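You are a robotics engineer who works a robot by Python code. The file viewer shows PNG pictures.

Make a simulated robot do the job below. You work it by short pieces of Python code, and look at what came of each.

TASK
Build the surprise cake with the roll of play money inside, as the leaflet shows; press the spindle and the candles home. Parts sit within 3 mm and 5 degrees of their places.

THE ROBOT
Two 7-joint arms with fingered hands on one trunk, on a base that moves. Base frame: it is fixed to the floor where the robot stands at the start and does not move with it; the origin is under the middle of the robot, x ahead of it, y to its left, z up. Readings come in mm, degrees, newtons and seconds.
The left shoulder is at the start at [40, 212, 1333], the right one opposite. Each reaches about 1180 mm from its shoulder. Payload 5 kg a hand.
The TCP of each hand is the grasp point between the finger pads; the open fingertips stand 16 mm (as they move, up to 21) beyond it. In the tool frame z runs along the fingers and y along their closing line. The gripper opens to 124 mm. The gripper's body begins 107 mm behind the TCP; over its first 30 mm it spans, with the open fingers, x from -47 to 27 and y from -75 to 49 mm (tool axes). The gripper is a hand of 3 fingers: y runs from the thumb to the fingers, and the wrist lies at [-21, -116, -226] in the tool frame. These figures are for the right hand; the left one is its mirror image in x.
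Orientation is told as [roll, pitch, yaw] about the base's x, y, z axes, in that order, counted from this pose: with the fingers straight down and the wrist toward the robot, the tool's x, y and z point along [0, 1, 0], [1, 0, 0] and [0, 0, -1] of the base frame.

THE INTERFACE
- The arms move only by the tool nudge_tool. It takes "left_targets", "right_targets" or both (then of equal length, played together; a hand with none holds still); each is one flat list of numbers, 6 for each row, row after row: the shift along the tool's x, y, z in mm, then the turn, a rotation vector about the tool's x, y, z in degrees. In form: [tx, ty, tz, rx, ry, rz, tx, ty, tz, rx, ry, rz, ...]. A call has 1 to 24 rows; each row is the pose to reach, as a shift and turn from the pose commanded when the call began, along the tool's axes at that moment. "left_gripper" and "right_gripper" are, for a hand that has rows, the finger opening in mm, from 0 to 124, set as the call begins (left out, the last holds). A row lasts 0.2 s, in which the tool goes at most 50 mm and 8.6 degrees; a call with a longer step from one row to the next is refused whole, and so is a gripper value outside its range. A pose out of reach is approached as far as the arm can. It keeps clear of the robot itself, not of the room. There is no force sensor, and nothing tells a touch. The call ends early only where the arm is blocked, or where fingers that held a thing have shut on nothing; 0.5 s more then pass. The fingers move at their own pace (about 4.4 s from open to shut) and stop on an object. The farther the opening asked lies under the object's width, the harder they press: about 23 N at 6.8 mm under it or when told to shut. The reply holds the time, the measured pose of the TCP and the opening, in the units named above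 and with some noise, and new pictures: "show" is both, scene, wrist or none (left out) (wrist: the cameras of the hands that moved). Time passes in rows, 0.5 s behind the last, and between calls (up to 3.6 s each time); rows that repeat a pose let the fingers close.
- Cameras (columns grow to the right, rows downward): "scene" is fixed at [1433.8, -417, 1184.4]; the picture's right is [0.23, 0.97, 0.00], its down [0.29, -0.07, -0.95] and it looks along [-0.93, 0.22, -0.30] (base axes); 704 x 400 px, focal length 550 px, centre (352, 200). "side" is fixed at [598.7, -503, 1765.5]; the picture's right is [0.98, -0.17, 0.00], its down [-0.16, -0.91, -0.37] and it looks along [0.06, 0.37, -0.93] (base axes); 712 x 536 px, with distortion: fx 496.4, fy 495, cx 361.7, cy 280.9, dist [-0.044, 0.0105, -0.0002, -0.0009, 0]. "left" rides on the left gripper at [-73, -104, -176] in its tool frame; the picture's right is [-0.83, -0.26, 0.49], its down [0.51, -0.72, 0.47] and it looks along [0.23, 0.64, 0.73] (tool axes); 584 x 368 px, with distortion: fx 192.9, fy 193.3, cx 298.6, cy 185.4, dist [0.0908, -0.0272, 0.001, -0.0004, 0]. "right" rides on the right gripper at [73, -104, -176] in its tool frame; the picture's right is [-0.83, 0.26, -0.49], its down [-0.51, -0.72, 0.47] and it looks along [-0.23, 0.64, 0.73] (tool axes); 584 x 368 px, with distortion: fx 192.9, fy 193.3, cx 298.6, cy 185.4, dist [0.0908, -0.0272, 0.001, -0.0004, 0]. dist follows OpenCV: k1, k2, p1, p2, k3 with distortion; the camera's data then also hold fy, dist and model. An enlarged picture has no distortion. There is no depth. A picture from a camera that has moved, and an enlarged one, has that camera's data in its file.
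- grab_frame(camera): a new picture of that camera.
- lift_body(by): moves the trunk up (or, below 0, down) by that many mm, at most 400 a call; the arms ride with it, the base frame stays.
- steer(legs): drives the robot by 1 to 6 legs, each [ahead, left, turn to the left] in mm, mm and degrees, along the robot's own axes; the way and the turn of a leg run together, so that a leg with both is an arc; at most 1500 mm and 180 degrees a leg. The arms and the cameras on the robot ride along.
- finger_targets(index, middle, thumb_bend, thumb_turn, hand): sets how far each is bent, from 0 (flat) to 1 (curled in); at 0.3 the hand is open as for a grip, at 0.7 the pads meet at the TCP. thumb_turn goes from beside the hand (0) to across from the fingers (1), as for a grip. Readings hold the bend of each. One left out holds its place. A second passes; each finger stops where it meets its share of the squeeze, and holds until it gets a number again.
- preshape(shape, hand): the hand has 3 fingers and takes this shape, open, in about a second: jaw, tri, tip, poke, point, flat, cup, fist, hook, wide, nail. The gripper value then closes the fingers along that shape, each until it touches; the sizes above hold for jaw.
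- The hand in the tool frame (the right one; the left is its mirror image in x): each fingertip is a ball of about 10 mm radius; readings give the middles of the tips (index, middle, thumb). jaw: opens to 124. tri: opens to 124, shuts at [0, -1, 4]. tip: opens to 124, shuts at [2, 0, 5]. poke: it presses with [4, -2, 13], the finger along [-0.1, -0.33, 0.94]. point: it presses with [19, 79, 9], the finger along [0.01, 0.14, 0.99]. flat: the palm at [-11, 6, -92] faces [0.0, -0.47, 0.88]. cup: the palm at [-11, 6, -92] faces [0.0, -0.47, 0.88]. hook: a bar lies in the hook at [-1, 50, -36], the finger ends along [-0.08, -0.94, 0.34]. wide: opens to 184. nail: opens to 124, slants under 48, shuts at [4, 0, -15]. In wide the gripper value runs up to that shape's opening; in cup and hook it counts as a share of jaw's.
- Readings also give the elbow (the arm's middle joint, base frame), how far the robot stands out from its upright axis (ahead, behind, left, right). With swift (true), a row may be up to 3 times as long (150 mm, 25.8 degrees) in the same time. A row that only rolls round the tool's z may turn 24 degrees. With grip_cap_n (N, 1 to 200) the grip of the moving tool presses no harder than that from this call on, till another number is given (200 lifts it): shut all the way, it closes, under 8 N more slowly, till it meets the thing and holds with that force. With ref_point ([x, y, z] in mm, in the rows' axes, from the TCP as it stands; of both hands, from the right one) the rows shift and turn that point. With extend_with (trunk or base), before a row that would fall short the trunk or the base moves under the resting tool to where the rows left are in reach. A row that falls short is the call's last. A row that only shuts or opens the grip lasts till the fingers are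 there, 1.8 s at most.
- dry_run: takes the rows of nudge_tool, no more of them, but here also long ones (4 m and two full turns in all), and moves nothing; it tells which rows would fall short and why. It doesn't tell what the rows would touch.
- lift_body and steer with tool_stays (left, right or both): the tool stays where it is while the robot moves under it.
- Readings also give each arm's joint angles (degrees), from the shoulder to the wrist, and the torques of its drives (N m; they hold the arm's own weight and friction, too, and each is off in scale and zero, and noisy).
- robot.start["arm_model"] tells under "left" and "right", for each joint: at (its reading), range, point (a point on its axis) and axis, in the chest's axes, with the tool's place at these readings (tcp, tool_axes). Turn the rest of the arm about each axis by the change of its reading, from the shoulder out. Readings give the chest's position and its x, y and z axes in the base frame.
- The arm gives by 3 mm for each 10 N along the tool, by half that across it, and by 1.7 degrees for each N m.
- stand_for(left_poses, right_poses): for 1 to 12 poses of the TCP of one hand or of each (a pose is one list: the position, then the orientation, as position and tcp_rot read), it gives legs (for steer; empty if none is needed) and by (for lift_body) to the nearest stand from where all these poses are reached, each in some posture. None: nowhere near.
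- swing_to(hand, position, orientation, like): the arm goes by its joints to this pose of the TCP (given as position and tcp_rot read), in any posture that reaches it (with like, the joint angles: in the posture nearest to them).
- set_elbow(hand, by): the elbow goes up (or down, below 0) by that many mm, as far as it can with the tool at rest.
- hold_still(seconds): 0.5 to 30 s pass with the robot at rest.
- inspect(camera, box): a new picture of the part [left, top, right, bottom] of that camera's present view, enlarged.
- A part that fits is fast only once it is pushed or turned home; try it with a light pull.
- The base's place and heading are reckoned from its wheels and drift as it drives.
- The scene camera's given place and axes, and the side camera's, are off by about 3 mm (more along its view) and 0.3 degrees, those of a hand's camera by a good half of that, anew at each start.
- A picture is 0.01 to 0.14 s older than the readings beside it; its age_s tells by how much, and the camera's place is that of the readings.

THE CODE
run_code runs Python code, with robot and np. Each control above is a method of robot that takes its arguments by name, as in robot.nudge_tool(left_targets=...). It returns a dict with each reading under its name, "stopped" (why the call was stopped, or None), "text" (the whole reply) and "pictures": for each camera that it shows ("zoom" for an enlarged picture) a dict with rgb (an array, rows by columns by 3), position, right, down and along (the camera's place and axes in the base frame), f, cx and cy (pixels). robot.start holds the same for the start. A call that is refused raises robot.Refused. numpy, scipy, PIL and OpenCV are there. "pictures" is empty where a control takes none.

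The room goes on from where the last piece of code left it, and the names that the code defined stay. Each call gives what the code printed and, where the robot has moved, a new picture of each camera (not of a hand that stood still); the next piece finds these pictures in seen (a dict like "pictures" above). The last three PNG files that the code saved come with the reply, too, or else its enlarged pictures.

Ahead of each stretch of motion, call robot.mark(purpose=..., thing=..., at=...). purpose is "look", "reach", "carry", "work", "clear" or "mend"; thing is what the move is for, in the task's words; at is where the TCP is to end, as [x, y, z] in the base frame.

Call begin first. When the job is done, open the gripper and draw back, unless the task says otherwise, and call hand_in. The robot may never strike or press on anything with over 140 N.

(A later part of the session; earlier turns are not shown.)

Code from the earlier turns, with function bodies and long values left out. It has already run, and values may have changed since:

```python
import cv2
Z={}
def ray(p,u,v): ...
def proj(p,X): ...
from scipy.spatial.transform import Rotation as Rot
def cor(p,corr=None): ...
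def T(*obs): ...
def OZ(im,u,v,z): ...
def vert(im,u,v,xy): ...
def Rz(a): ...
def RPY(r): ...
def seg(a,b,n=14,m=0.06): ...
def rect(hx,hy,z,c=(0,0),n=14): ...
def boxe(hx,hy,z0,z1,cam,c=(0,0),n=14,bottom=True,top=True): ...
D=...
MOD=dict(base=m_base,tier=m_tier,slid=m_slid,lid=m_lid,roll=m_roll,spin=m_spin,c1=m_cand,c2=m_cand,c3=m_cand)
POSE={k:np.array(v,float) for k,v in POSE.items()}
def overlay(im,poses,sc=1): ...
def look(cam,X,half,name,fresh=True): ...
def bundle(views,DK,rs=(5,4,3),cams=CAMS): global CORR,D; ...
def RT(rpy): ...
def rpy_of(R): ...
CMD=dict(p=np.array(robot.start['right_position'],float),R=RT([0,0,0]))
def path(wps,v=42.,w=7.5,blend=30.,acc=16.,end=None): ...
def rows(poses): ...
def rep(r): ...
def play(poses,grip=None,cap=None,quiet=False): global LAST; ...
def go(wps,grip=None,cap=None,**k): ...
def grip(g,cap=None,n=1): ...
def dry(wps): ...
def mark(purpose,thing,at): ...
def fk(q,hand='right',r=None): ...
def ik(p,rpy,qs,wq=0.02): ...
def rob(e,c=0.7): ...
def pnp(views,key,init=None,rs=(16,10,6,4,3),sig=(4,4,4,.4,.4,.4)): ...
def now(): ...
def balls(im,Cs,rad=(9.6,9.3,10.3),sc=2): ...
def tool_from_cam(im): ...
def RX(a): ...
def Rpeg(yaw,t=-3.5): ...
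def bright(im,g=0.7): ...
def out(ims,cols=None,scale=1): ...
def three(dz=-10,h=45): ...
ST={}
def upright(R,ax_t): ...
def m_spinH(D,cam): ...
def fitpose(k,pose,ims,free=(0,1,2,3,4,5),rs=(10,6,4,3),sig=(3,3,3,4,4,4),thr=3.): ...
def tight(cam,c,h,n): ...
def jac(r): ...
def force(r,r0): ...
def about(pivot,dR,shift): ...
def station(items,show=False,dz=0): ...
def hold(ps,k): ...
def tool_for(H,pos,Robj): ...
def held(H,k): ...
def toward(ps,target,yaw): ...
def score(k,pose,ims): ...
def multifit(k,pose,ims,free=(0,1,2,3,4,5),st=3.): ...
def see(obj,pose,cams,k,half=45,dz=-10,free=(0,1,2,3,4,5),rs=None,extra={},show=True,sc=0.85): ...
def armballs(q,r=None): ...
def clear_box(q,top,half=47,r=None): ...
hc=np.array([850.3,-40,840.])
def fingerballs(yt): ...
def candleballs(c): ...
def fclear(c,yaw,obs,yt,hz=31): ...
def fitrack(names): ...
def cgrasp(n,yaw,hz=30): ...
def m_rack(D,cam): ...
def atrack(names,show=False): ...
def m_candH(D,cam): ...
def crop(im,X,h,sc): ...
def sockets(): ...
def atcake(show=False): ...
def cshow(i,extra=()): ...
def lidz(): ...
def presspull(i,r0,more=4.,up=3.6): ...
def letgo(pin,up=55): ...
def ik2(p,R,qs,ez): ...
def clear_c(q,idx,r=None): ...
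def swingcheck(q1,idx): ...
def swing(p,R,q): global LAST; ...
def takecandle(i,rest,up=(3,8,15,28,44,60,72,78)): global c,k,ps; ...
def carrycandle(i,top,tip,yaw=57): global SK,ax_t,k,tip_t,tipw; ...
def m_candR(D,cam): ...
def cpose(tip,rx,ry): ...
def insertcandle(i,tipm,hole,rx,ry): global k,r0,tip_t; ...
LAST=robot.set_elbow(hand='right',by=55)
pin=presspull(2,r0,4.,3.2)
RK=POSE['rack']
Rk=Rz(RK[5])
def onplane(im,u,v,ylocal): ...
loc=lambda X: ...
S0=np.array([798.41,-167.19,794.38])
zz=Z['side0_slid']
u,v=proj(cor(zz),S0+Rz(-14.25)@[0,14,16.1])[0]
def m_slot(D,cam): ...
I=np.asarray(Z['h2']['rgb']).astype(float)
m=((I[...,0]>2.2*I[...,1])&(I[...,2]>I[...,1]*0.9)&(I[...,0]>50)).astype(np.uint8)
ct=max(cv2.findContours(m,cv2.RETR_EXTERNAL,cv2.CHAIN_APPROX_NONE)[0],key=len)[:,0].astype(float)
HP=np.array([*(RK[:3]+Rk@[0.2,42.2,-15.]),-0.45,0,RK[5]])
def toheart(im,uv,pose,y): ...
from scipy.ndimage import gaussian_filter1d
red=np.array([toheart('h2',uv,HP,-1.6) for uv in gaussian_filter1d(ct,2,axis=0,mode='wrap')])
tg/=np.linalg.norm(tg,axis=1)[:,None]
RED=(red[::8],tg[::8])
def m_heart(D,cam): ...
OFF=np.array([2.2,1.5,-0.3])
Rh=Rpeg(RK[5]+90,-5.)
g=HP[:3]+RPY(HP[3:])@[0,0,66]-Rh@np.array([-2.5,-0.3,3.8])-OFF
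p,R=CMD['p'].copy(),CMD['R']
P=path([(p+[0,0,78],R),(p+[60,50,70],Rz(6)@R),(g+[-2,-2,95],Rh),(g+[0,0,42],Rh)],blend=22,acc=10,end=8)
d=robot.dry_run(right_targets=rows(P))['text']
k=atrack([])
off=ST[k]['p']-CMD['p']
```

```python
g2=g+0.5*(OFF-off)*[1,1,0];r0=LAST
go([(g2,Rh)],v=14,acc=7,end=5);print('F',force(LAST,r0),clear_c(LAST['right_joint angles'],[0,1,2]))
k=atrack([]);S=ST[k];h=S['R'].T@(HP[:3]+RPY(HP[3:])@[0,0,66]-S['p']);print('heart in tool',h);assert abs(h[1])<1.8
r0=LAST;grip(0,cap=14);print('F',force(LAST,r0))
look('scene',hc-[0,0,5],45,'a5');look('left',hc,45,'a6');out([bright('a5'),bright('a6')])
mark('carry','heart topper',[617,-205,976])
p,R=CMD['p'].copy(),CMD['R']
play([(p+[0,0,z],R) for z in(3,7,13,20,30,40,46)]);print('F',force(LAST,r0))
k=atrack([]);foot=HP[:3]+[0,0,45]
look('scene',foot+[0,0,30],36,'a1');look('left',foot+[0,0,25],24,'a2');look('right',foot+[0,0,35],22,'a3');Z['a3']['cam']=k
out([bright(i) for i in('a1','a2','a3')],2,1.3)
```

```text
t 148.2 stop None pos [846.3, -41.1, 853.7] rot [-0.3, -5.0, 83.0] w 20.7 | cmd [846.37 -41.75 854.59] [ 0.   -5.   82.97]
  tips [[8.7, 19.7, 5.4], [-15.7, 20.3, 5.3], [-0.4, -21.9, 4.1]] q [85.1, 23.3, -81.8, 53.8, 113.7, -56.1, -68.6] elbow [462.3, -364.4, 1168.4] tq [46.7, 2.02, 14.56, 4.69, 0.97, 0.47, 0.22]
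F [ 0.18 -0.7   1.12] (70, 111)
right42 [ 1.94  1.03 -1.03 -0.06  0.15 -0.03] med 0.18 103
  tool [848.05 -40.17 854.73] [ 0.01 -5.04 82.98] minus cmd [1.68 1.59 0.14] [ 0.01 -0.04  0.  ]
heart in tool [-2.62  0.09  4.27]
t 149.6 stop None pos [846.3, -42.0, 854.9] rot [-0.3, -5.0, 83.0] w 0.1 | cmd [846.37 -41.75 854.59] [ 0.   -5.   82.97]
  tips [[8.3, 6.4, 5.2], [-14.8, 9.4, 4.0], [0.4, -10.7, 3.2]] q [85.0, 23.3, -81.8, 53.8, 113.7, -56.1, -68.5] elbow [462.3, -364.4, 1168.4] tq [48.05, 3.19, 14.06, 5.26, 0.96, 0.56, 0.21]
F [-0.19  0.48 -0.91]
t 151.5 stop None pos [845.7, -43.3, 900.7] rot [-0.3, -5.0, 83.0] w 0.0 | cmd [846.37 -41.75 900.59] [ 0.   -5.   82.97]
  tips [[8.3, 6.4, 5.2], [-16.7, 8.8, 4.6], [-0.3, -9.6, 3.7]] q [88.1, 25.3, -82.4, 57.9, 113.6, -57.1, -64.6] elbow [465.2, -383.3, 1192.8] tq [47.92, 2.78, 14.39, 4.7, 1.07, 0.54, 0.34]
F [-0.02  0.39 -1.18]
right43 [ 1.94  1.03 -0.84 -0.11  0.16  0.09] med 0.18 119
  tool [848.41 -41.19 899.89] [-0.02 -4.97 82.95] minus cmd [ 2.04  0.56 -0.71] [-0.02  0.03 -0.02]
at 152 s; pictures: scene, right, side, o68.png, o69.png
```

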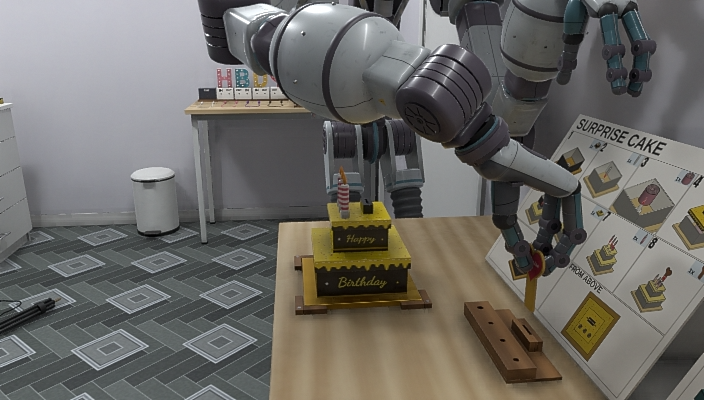

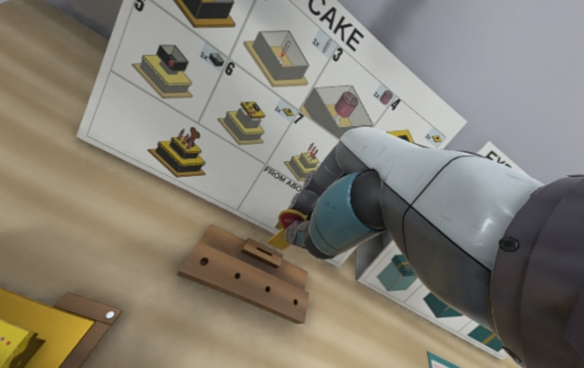

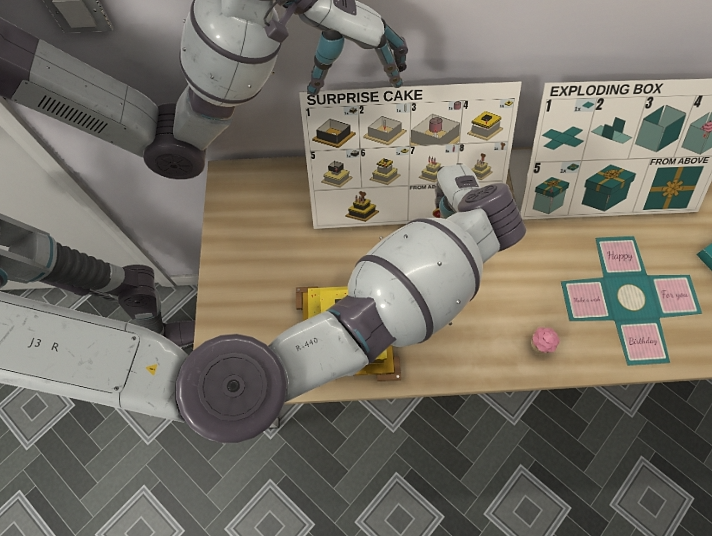

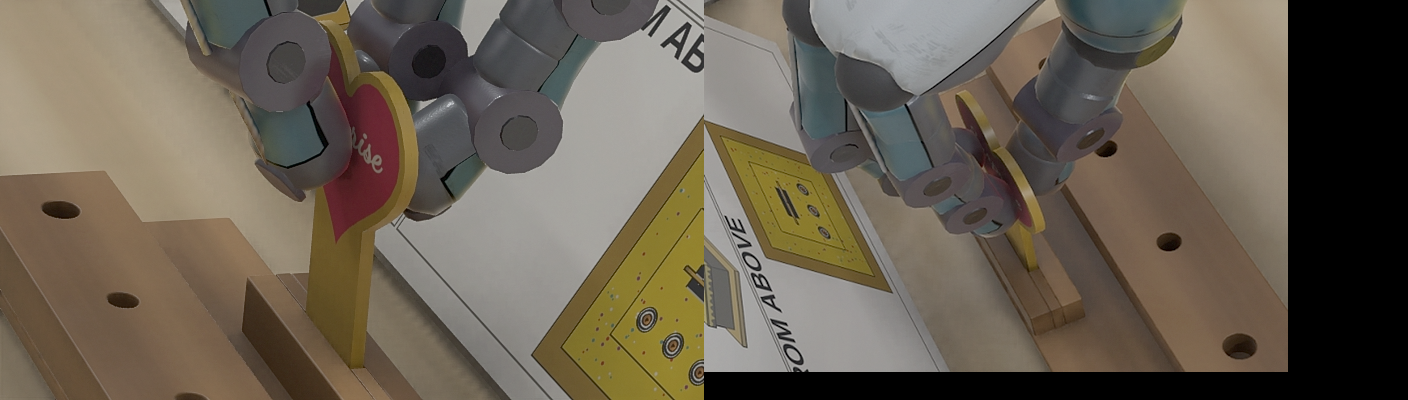

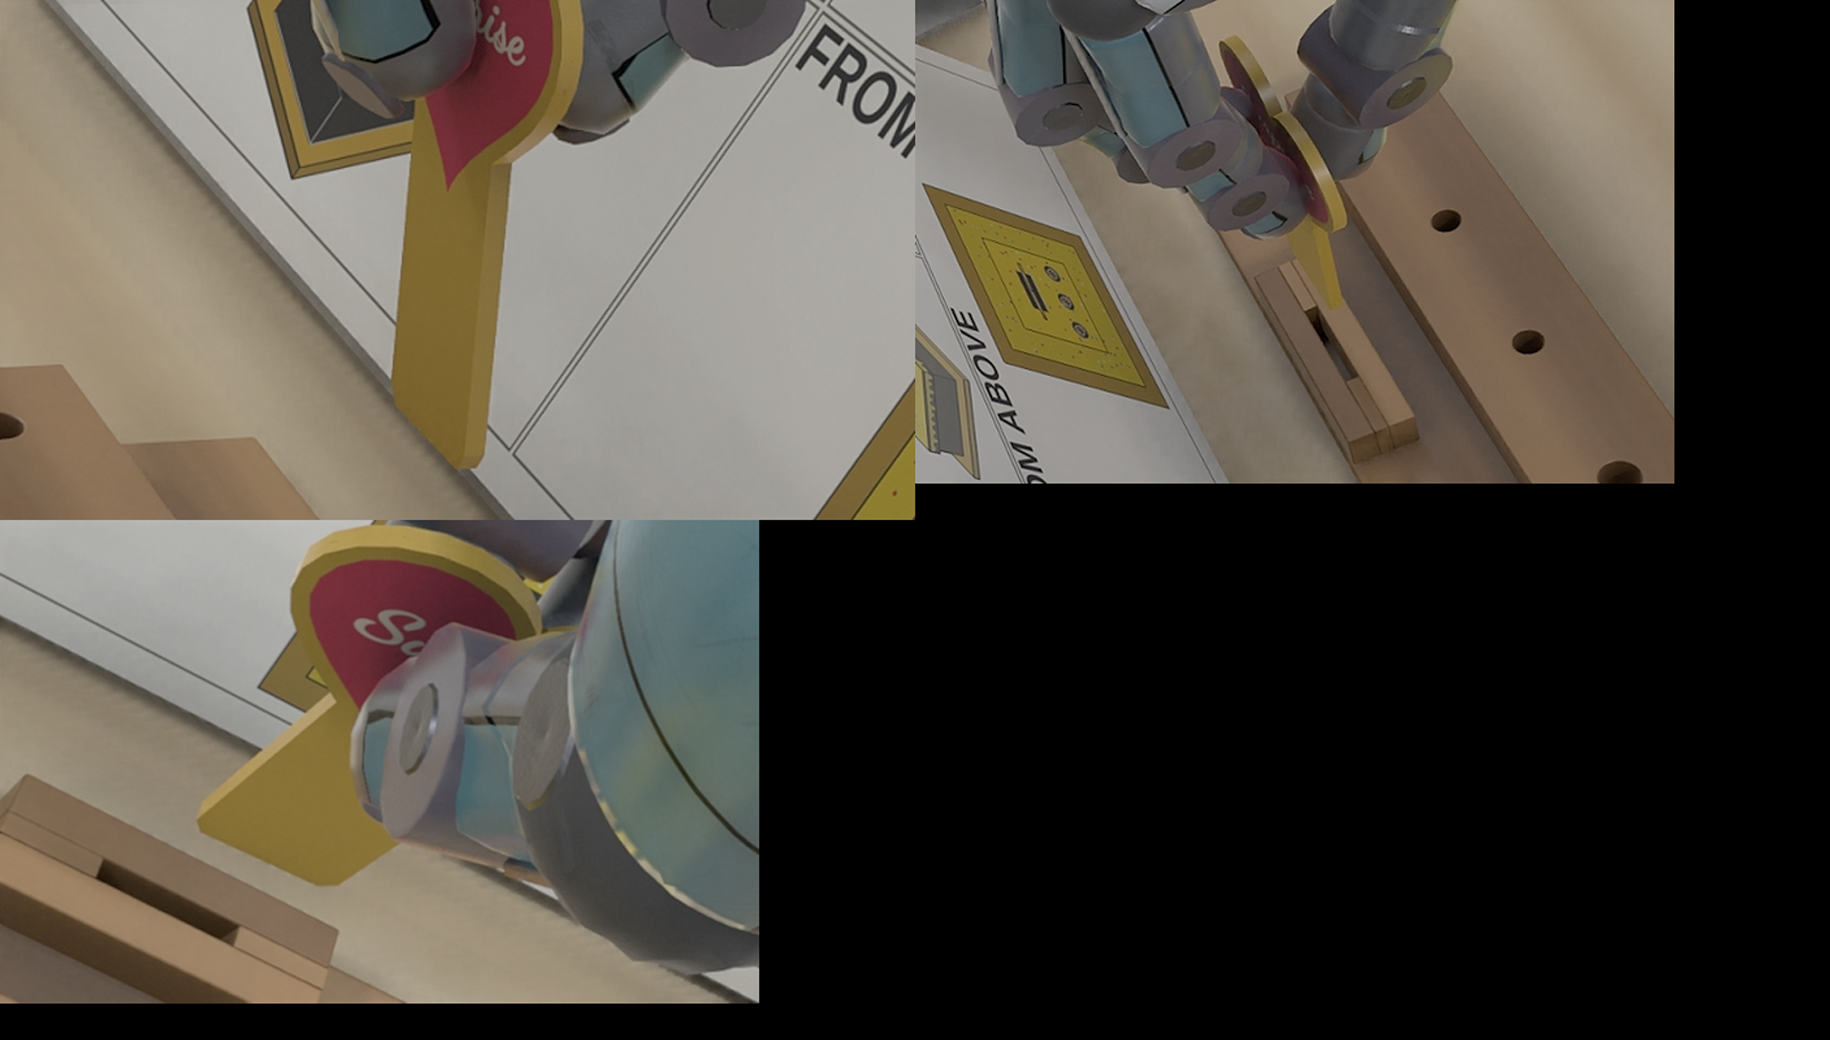

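```python
A_,e1=T(('a1',396/1.3,406/1.3),('a3',202/1.3,311/1.3));B_,e2=T(('a1',461/1.3,468/1.3),('a3',319/1.3,365/1.3))
A2,e3=T(('a1',391/1.3,388/1.3),('a3',204/1.3,294/1.3));B2,e4=T(('a1',467/1.3,457/1.3),('a3',338/1.3,365/1.3))
print(A_,e1,B_,e2,A2,e3,B2,e4,np.linalg.norm(B_-A_),np.degrees(np.arctan2(*(B_-A_)[[1,0]])))
D.update(stw=12.,stt=1.55,stb=1.2)
def m_stem(D,cam):
    E=[]
    for z0,z1 in[(3,25),(25,46)]: E+=[(e[0],e[1]) for e in boxe(D['stw'],D['stt'],z0-3,z1+3,cam,bottom=False,top=False)]*2
    sx=np.sign(cam[0]);sy=np.sign(cam[1])
    E+=[seg((sx*D['stw'],sy*D['stt'],3),(sx*D['stw'],sy*D['stt'],46),14),seg((-10,sy*D['stb'],0),(10,sy*D['stb'],0),18)]
    return E
MOD['stem']=m_stem
ps=fitpose('stem',[*((A_+B_)/2+[0.15,1.2,0]),0,0,-7],['a1','a2','a3'],rs=(8,5,3,3),thr=2.)
tight('scene',ps[:3]+[0,0,5],11,'a4');tight('right',ps[:3]+[0,0,8],11,'a5');Z['a5']['cam']=k
out([bright('a4'),bright('a5'),bright(overlay('a2',{'stem':ps})),bright(overlay('a1',{'stem':ps})),bright(overlay('a3',{'stem':ps}))],3,0.9)
```

```text
[842.39 -42.62 831.55] [0.1, 0.1] [862.37 -44.2  832.05] [0.3, 0.3] [840.92 -42.05 834.03] [0.9, 0.9] [864.19 -44.56 834.85] [0.2, 0.2] 20.055689771753325 -4.544007208785954
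stem [852.22 -42.1  831.26   0.48  -0.83  -5.33] med 0.16 [64, 52, 58]
at 152 s; pictures: o70.png
```

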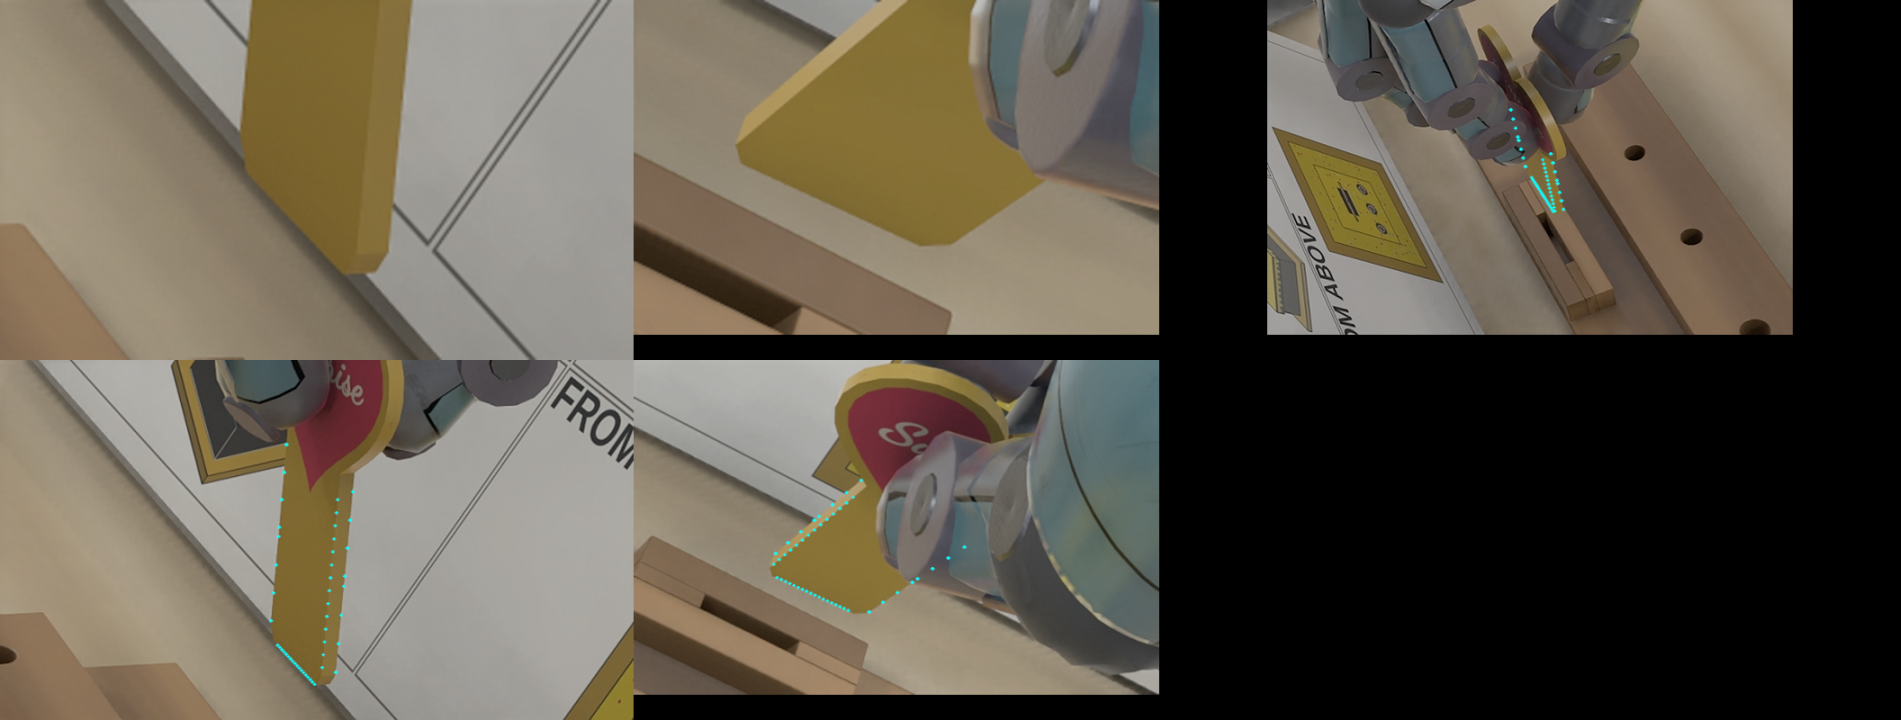

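```python
D.update(stt=1.52,stb=1.5)
ps=fitpose('stem',ps,['a1','a3','a4','a5'],rs=(4,3,3),thr=2.)
H=hold(ps,k)
POSE['slid']=see('slid',POSE['slid'],['scene','side'],k,half=70,dz=-3,free=(0,1,5),show=False)
Sl=POSE['slid'];slot=Sl[:3]+Rz(Sl[5])@[0,D['kc'],D['kz']];OFF=np.array([1.2,0.8,0.3])
t,R=tool_for(H,slot+[0,0,6],Rz(Sl[5]));t-=OFF;print(t,rpy_of(R))
mark('carry','heart topper',t-[0,0,22])
P=path([(CMD['p']+[-35,-25,110],CMD['R']),(t+[6,4,32],R),(t+[0,0,12],R),(t,R)],blend=35,acc=11,end=5,v=38)
d=robot.dry_run(right_targets=rows(P))['text'];print(d[:30],len(P));assert d.startswith('every')
play(P)
def seestem(guess=None):
    global k,slot,slp
    k=atcake();q=held(H,k) if guess is None else guess
    tight('scene',q[:3]+[0,0,20],28,'a1');tight('right',q[:3]+[0,0,10],26,'a3');Z['a3']['cam']=k
    slp=fitpose('slot',POSE['slid'],['a1','a3'],(0,1,5),rs=(5,3,3),thr=2.,sig=(1,1,1,1,1,.3));slot=slp[:3]+Rz(slp[5])@[0,D['kc'],D['kz']]
    q=fitpose('stem',q,['a1','a3'],rs=(9,6,4,3,3),thr=2.)
    print('foot minus slot (slot axes)',Rz(slp[5]).T@(q[:3]-slot))
    out([bright('a1'),bright('a3')]+[bright(overlay(i,{'stem':q,'slot':slp})) for i in('a1','a3')],2,1.15)
    return q
ps=seestem()
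```

```text
stem [852.3  -42.2  831.78   0.35  -0.94  -5.16] med 0.21 [64, 58, 40, 50]
slid best [ 619.05 -217.7   905.58   -0.02    0.16   -6.85] [139, 132, 124, 83, 82, 58, 55, 51, 49]
[ 616.83 -203.12  995.57] [ 0.91 -4.59 81.18]
every row is in reach
right fi 15
t 155.0 stop None pos [616.6, -202.7, 995.3] rot [1.0, -4.5, 81.3] w 0.0 | cmd [ 616.83 -203.12  995.57] [ 0.91 -4.59 81.18]
  tips [[8.0, 7.2, 5.4], [-16.0, 8.5, 5.4], [0.5, -10.9, 2.3]] q [89.4, 62.4, -83.3, 106.6, 110.7, -53.6, -48.6] elbow [283.8, -617.8, 1263.7] tq [30.53, 6.13, 16.84, 2.57, 0.86, 0.89, 0.04]
right44 [ 1.56  1.57 -1.93 -0.12 -0.07 -0.09] med 0.47 369
  tool [ 617.39 -202.38  994.76] [ 1.08 -4.36 81.52] minus cmd [ 0.56  0.75 -0.81] [0.17 0.23 0.34]
slot [ 619.16 -217.6   905.58   -0.02    0.16   -6.92] med 0.5 [29, 25]
stem [ 617.64 -204.38  926.28   -0.54    1.94   -3.96] med 0.28 [64, 62]
foot minus slot (slot axes) [-3.1  -1.13  4.57]
at 155 s; pictures: scene, right, side, o71.png
```

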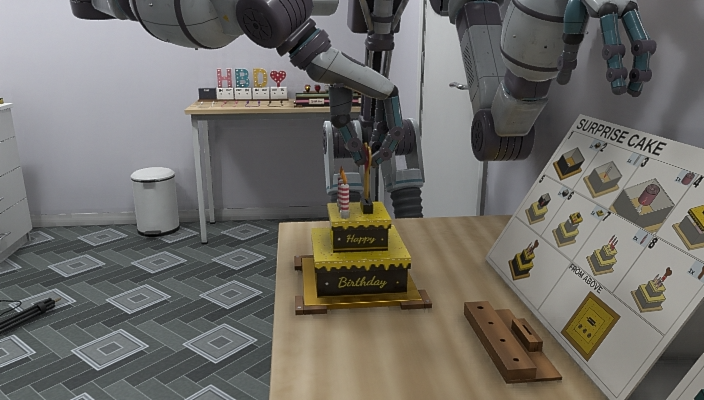

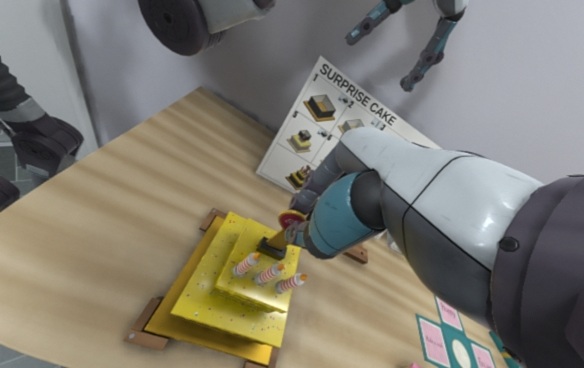

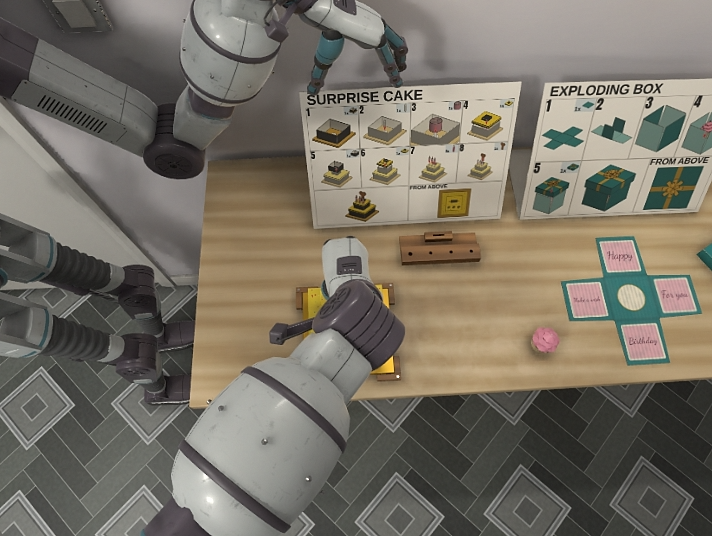

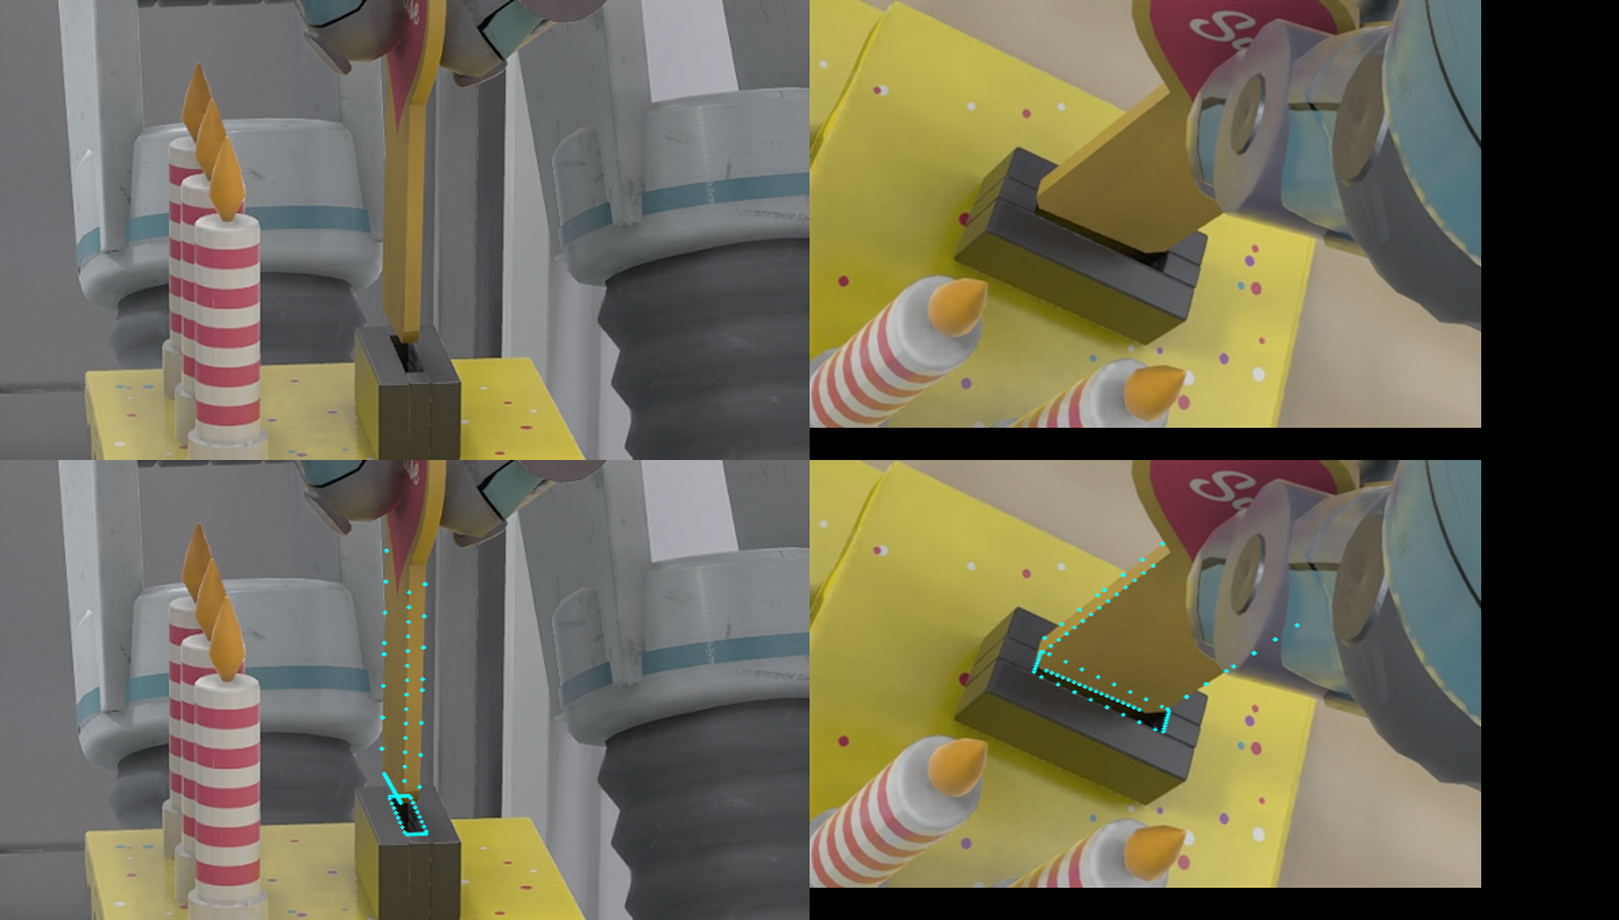

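```python
H=hold(ps,k)
p,R=toward(ps,slot+[-0.4,-0.1,2.2],slp[5]+0.3)
Rm_=Rot.from_rotvec(0.5*Rot.from_matrix(R@CMD['R'].T).as_rotvec()).as_matrix()@CMD['R']
play([((p+CMD['p'])/2,Rm_),(p,R)])
ps=seestem()
```

```text
t 155.9 stop None pos [616.6, -203.7, 993.1] rot [-0.9, -5.3, 78.8] w 0.0 | cmd [ 617.32 -202.87  993.19] [-0.99 -5.29 78.68]
  tips [[8.0, 7.2, 5.4], [-16.0, 8.5, 5.4], [0.5, -10.9, 2.3]] q [90.1, 63.7, -84.9, 108.5, 108.6, -49.4, -46.2] elbow [273.8, -624.2, 1266.0] tq [29.95, 7.88, 16.88, 3.4, 0.82, 1.02, 0.2]
right45 [ 2.08  0.45 -2.9  -0.22  0.06 -0.21] med 0.52 380
  tool [ 618.26 -201.62  993.11] [-0.76 -5.12 78.87] minus cmd [ 0.94  1.25 -0.07] [0.23 0.17 0.2 ]
slot [ 619.1  -217.61  905.58   -0.02    0.16   -6.89] med 0.38 [31, 24]
stem [ 620.81 -203.13  924.35    0.12    0.02   -6.72] med 0.23 [64, 58]
foot minus slot (slot axes) [-0.04  0.51  2.64]
at 156 s; pictures: scene, side, o72.png
```

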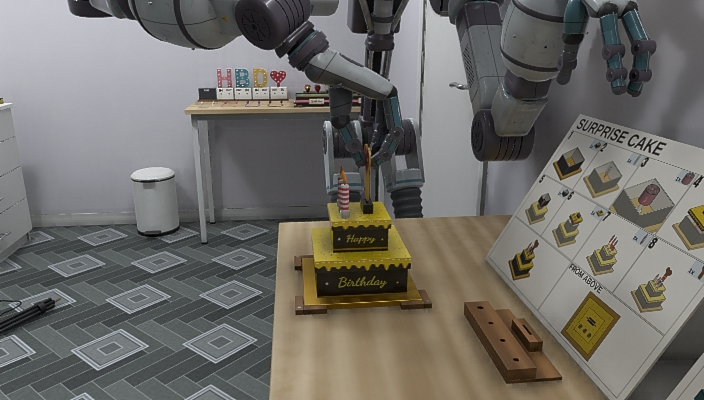

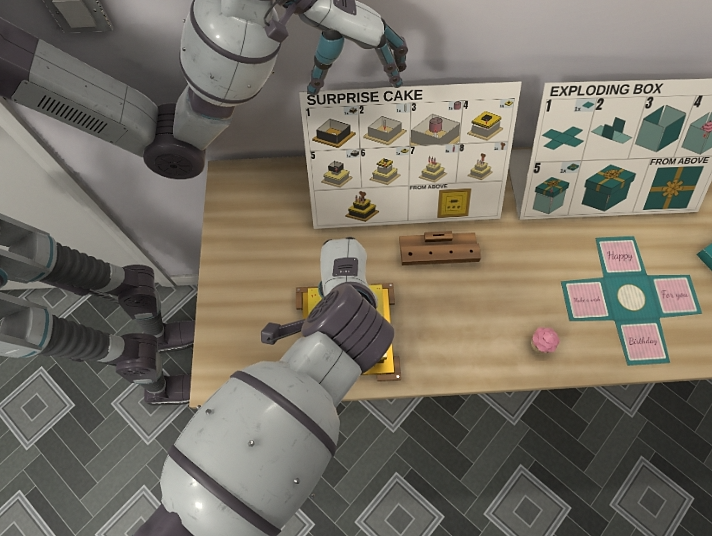

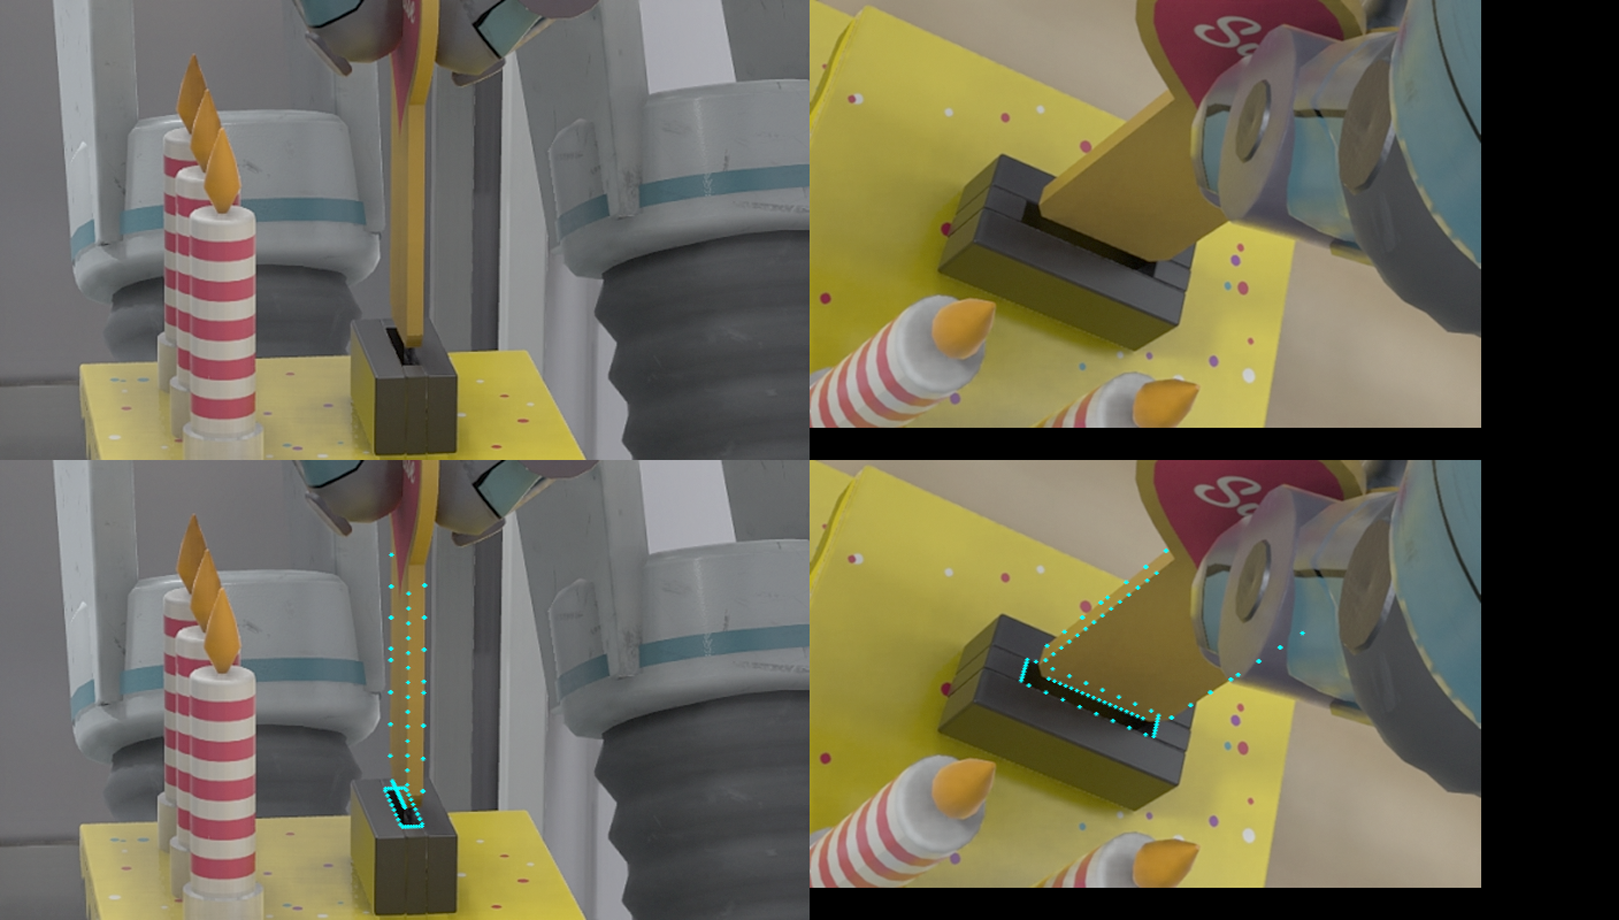

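```python
H=hold(ps,k);r0=LAST
p,R=CMD['p']+[-0.05,-0.4,0],CMD['R']
play([(p-[0,0,z],R) for z in(1.3,2.8,4.4)]);print('F',force(LAST,r0))
ps=seestem()
```

```text
t 156.8 stop None pos [616.9, -203.1, 988.8] rot [-0.9, -5.3, 78.8] w 0.0 | cmd [ 617.27 -203.27  988.79] [-0.99 -5.29 78.68]
  tips [[8.0, 7.2, 5.4], [-16.0, 8.5, 5.4], [0.5, -10.9, 2.3]] q [89.7, 63.7, -84.9, 108.4, 108.6, -49.2, -46.6] elbow [276.6, -624.5, 1266.9] tq [29.66, 6.21, 17.82, 3.59, 0.83, 1.04, 0.16]
F [-0.16 -0.69  0.13]
right46 [ 0.53 -0.42 -1.41 -0.23  0.05 -0.17] med 0.56 369
  tool [ 617.96 -202.67  988.76] [-0.7  -5.24 78.83] minus cmd [ 0.68  0.6  -0.03] [0.28 0.05 0.16]
slot [ 619.12 -217.75  905.58   -0.02    0.16   -6.76] med 0.49 [24, 18]
stem [ 620.95 -204.    920.76    0.21   -0.38   -7.57] med 0.2 [64, 58]
foot minus slot (slot axes) [ 0.19 -0.21 -0.96]
at 157 s; pictures: scene, right, side, o73.png
```

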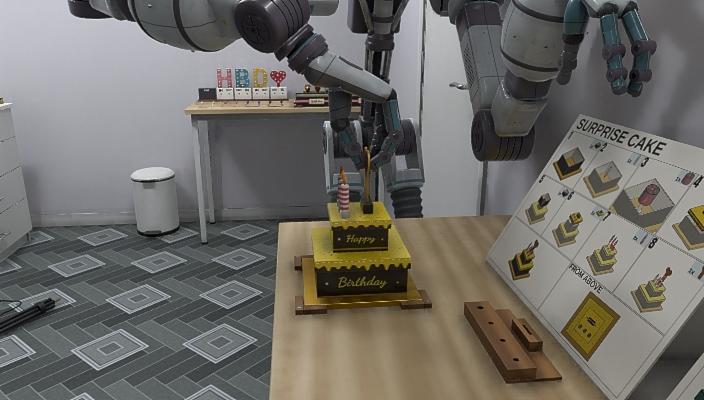

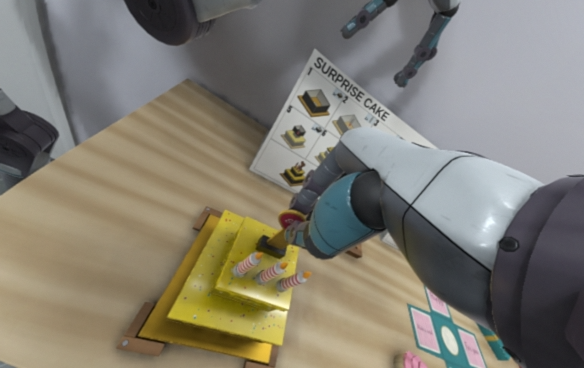

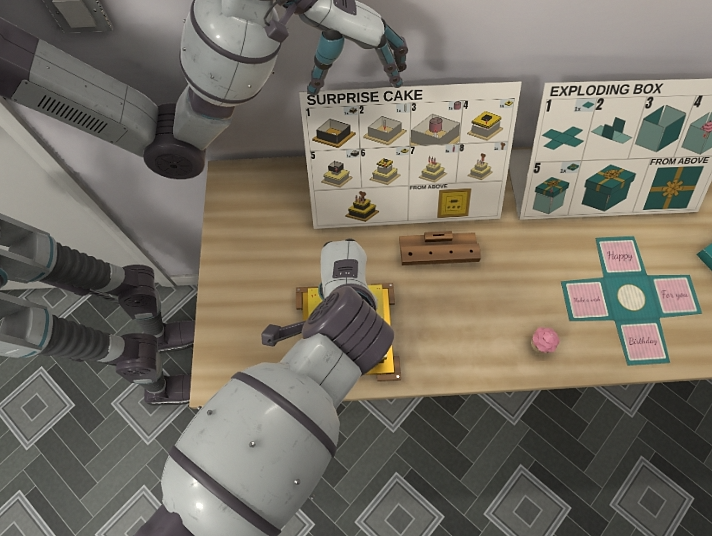

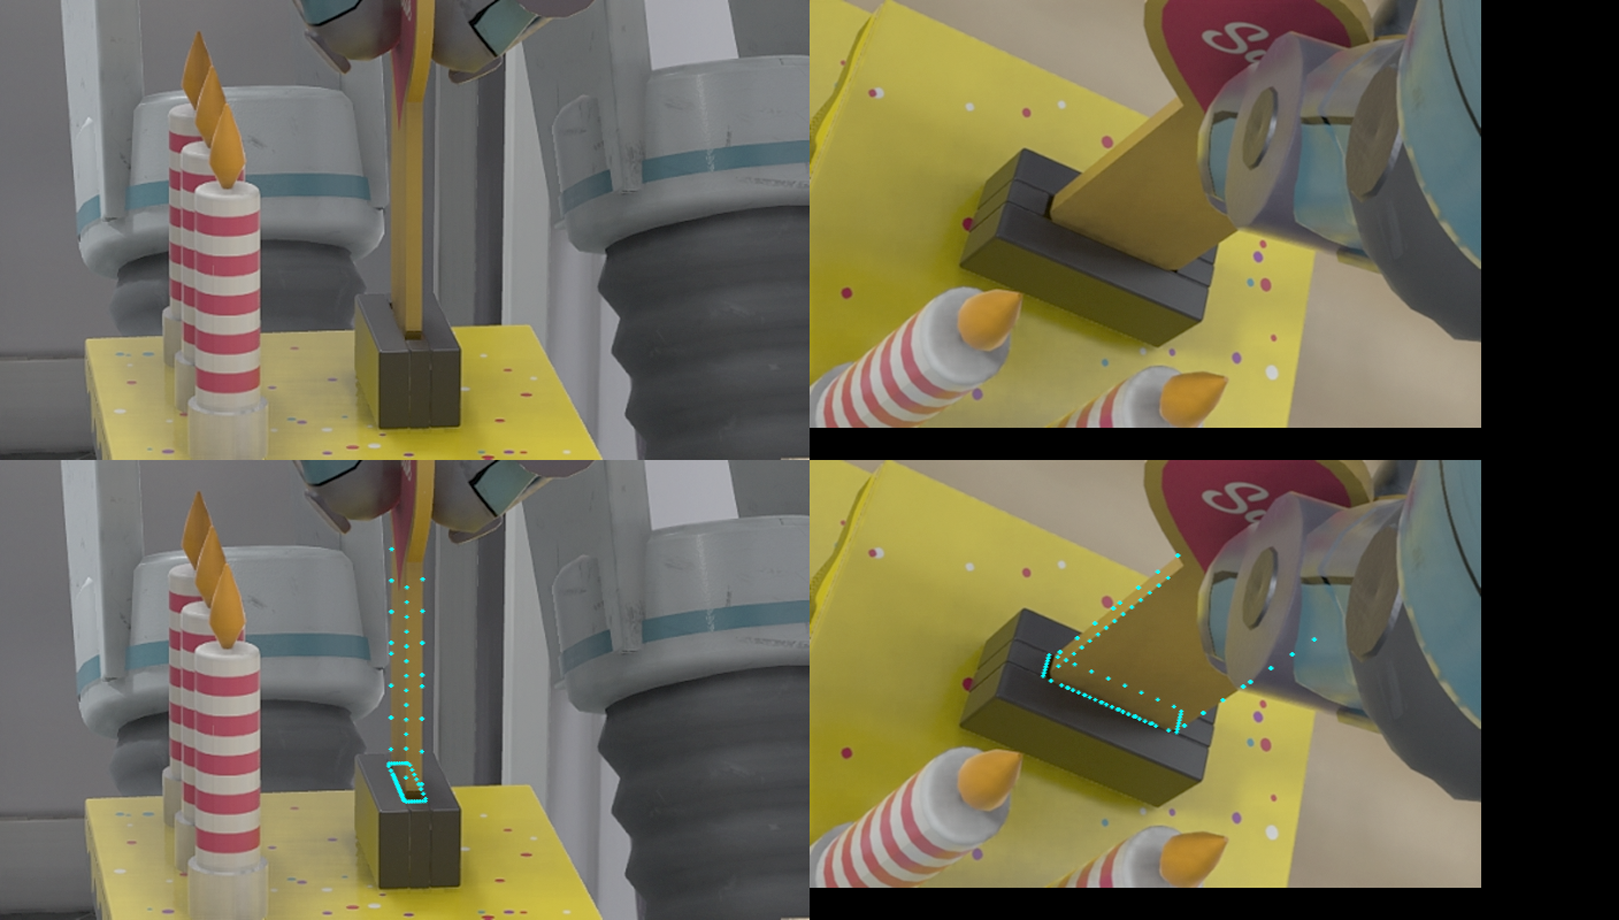

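```python
r0=LAST;p,R=CMD['p'].copy(),CMD['R']
play([(p+d,R) for d in np.array([[0,0,-2.5],[-0.3,0,-6],[-1.0,0,-9.5],[-1.6,0,-12.5],[-1.7,0,-15.2]])]);print('F',force(LAST,r0))
k=atcake();q=held(H,k);print('foot by hand',q)
tight('scene',q[:3]+[0,0,40],34,'a1');tight('right',q[:3]+[0,0,25],30,'a3');Z['a3']['cam']=k
POSE['slid']=see('slid',POSE['slid'],['scene','side'],k,half=70,dz=-3,free=(0,1,5),show=False)
out([bright(overlay(i,{'stem':q})) for i in('a1','a3')],2,1.2)
```

```text
t 158.1 stop None pos [616.3, -203.2, 974.9] rot [-0.9, -5.3, 78.8] w 0.0 | cmd [ 615.57 -203.27  973.59] [-0.99 -5.29 78.68]
  tips [[8.0, 7.2, 5.4], [-15.7, 8.4, 3.9], [0.5, -10.9, 2.3]] q [88.4, 63.4, -85.0, 107.9, 108.0, -48.2, -47.3] elbow [275.3, -621.6, 1259.0] tq [28.21, 8.21, 17.24, 2.38, 0.72, 0.85, 0.19]
F [0.18 1.48 0.62]
right47 [ 1.84 -0.2  -2.47 -0.16 -0.05 -0.2 ] med 0.54 366
  tool [ 617.31 -202.19  974.35] [-0.77 -5.2  78.9 ] minus cmd [1.74 1.08 0.76] [0.22 0.09 0.22]
foot by hand [ 619.9  -203.6   905.58    0.21    0.     -6.7 ]
slid best [ 619.   -217.64  905.58   -0.02    0.16   -6.86] [134, 132, 131, 79, 67, 58, 55, 51, 45]
at 158 s; pictures: scene, right, side, o74.png
```

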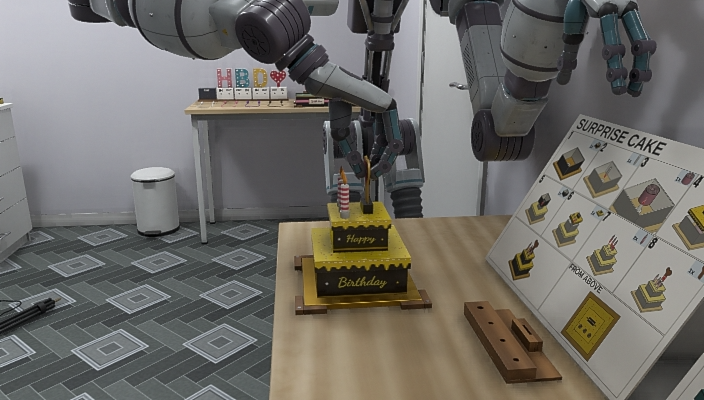

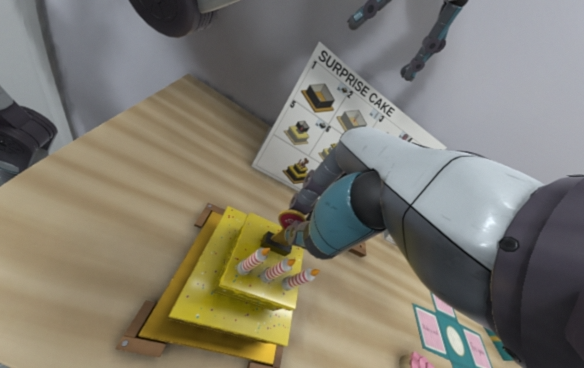

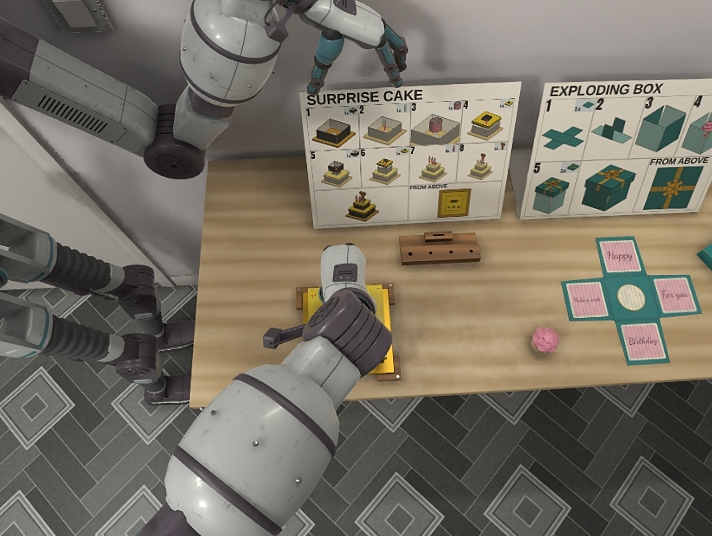

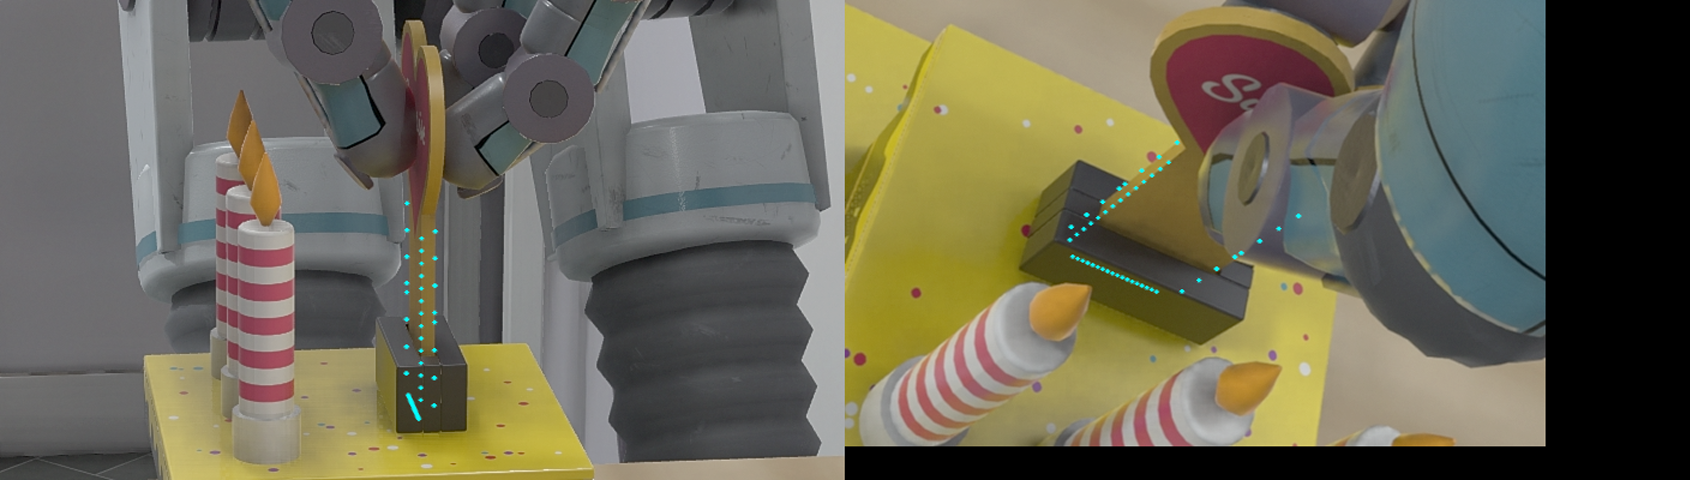

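```python
D.update(plw=90.,plz=-60.)
def m_plate(D,cam): return rect(D['plw'],D['plw'],D['plz'],n=30)+boxe(D['bw'],D['bw'],-58,-18,cam,bottom=False,top=False)*3
MOD['plate']=m_plate;POSE['plate']=np.array([616.48,-218.78,849.79,0,0,-7.02])
print([Rz(-7.02).T@(OZ('s_base',*uv,789.8)-POSE['plate'][:3]) for uv in[(143,80),(524,61),(551,437),(147,459)]])
bundle([(i,'plate') for i in('s_base','c_base','side0_base','right0_base','right1_base')],['plw','plz'],rs=(6,4,3),cams=[]);P0=POSE['plate'].copy();print(P0,D['plw'],D['plz'])
def m_tierS(D,cam): return boxe(D['tw'],D['tw'],-D['th'],-13,cam,top=False)*2
MOD['tierS']=m_tierS
def stack(cams):
    a=see('plate',[617.53,-218.31,P0[2],0,0,-7.03],cams,k,half=120,dz=-45,free=(0,1,5),show=False)
    b=see('lid',POSE['lid'],cams,k,half=100,free=(0,1,2,5),show=False)
    c=see('tierS',[618.3,-218,902.8,0,0,-6.9],cams,k,half=70,dz=-25,free=(0,1,5),show=False)
    d=see('slid',POSE['slid'],cams,k,half=70,dz=-3,show=False);return a,b,c,d
stack(['scene','side','right']);out([bright('v_scene')])
```

```text
[array([-89.24,  89.24, -59.99]), array([ 90.52,  89.31, -59.99]), array([ 89.57, -89.11, -59.99]), array([-88.84, -89.42, -59.99])]
6 0.4552312863507315 548
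4 0.3968605528592898 550
3 0.38877667347862666 546
[ 616.22 -218.51  849.62    0.      0.     -6.86] 89.50351185067102 -59.940952904567446
plate best [ 617.05 -218.6   849.62    0.      0.     -6.77] [217, 217, 217, 217, 216, 212, 212, 212, 150]
lid best [ 618.16 -217.74  852.6    -0.27    0.13   -6.9 ] [240, 239, 191, 190, 189, 176, 174, 161, 155]
tierS best [ 619.1  -217.38  902.8     0.      0.     -7.22] [107, 107, 107, 77, 74, 64, 61, 44, 42]
slid best [ 619.03 -217.63  905.56   -0.03    0.13   -6.83] [249, 192, 186, 143, 135, 133, 132, 131, 124]
at 158 s; pictures: o75.png
```

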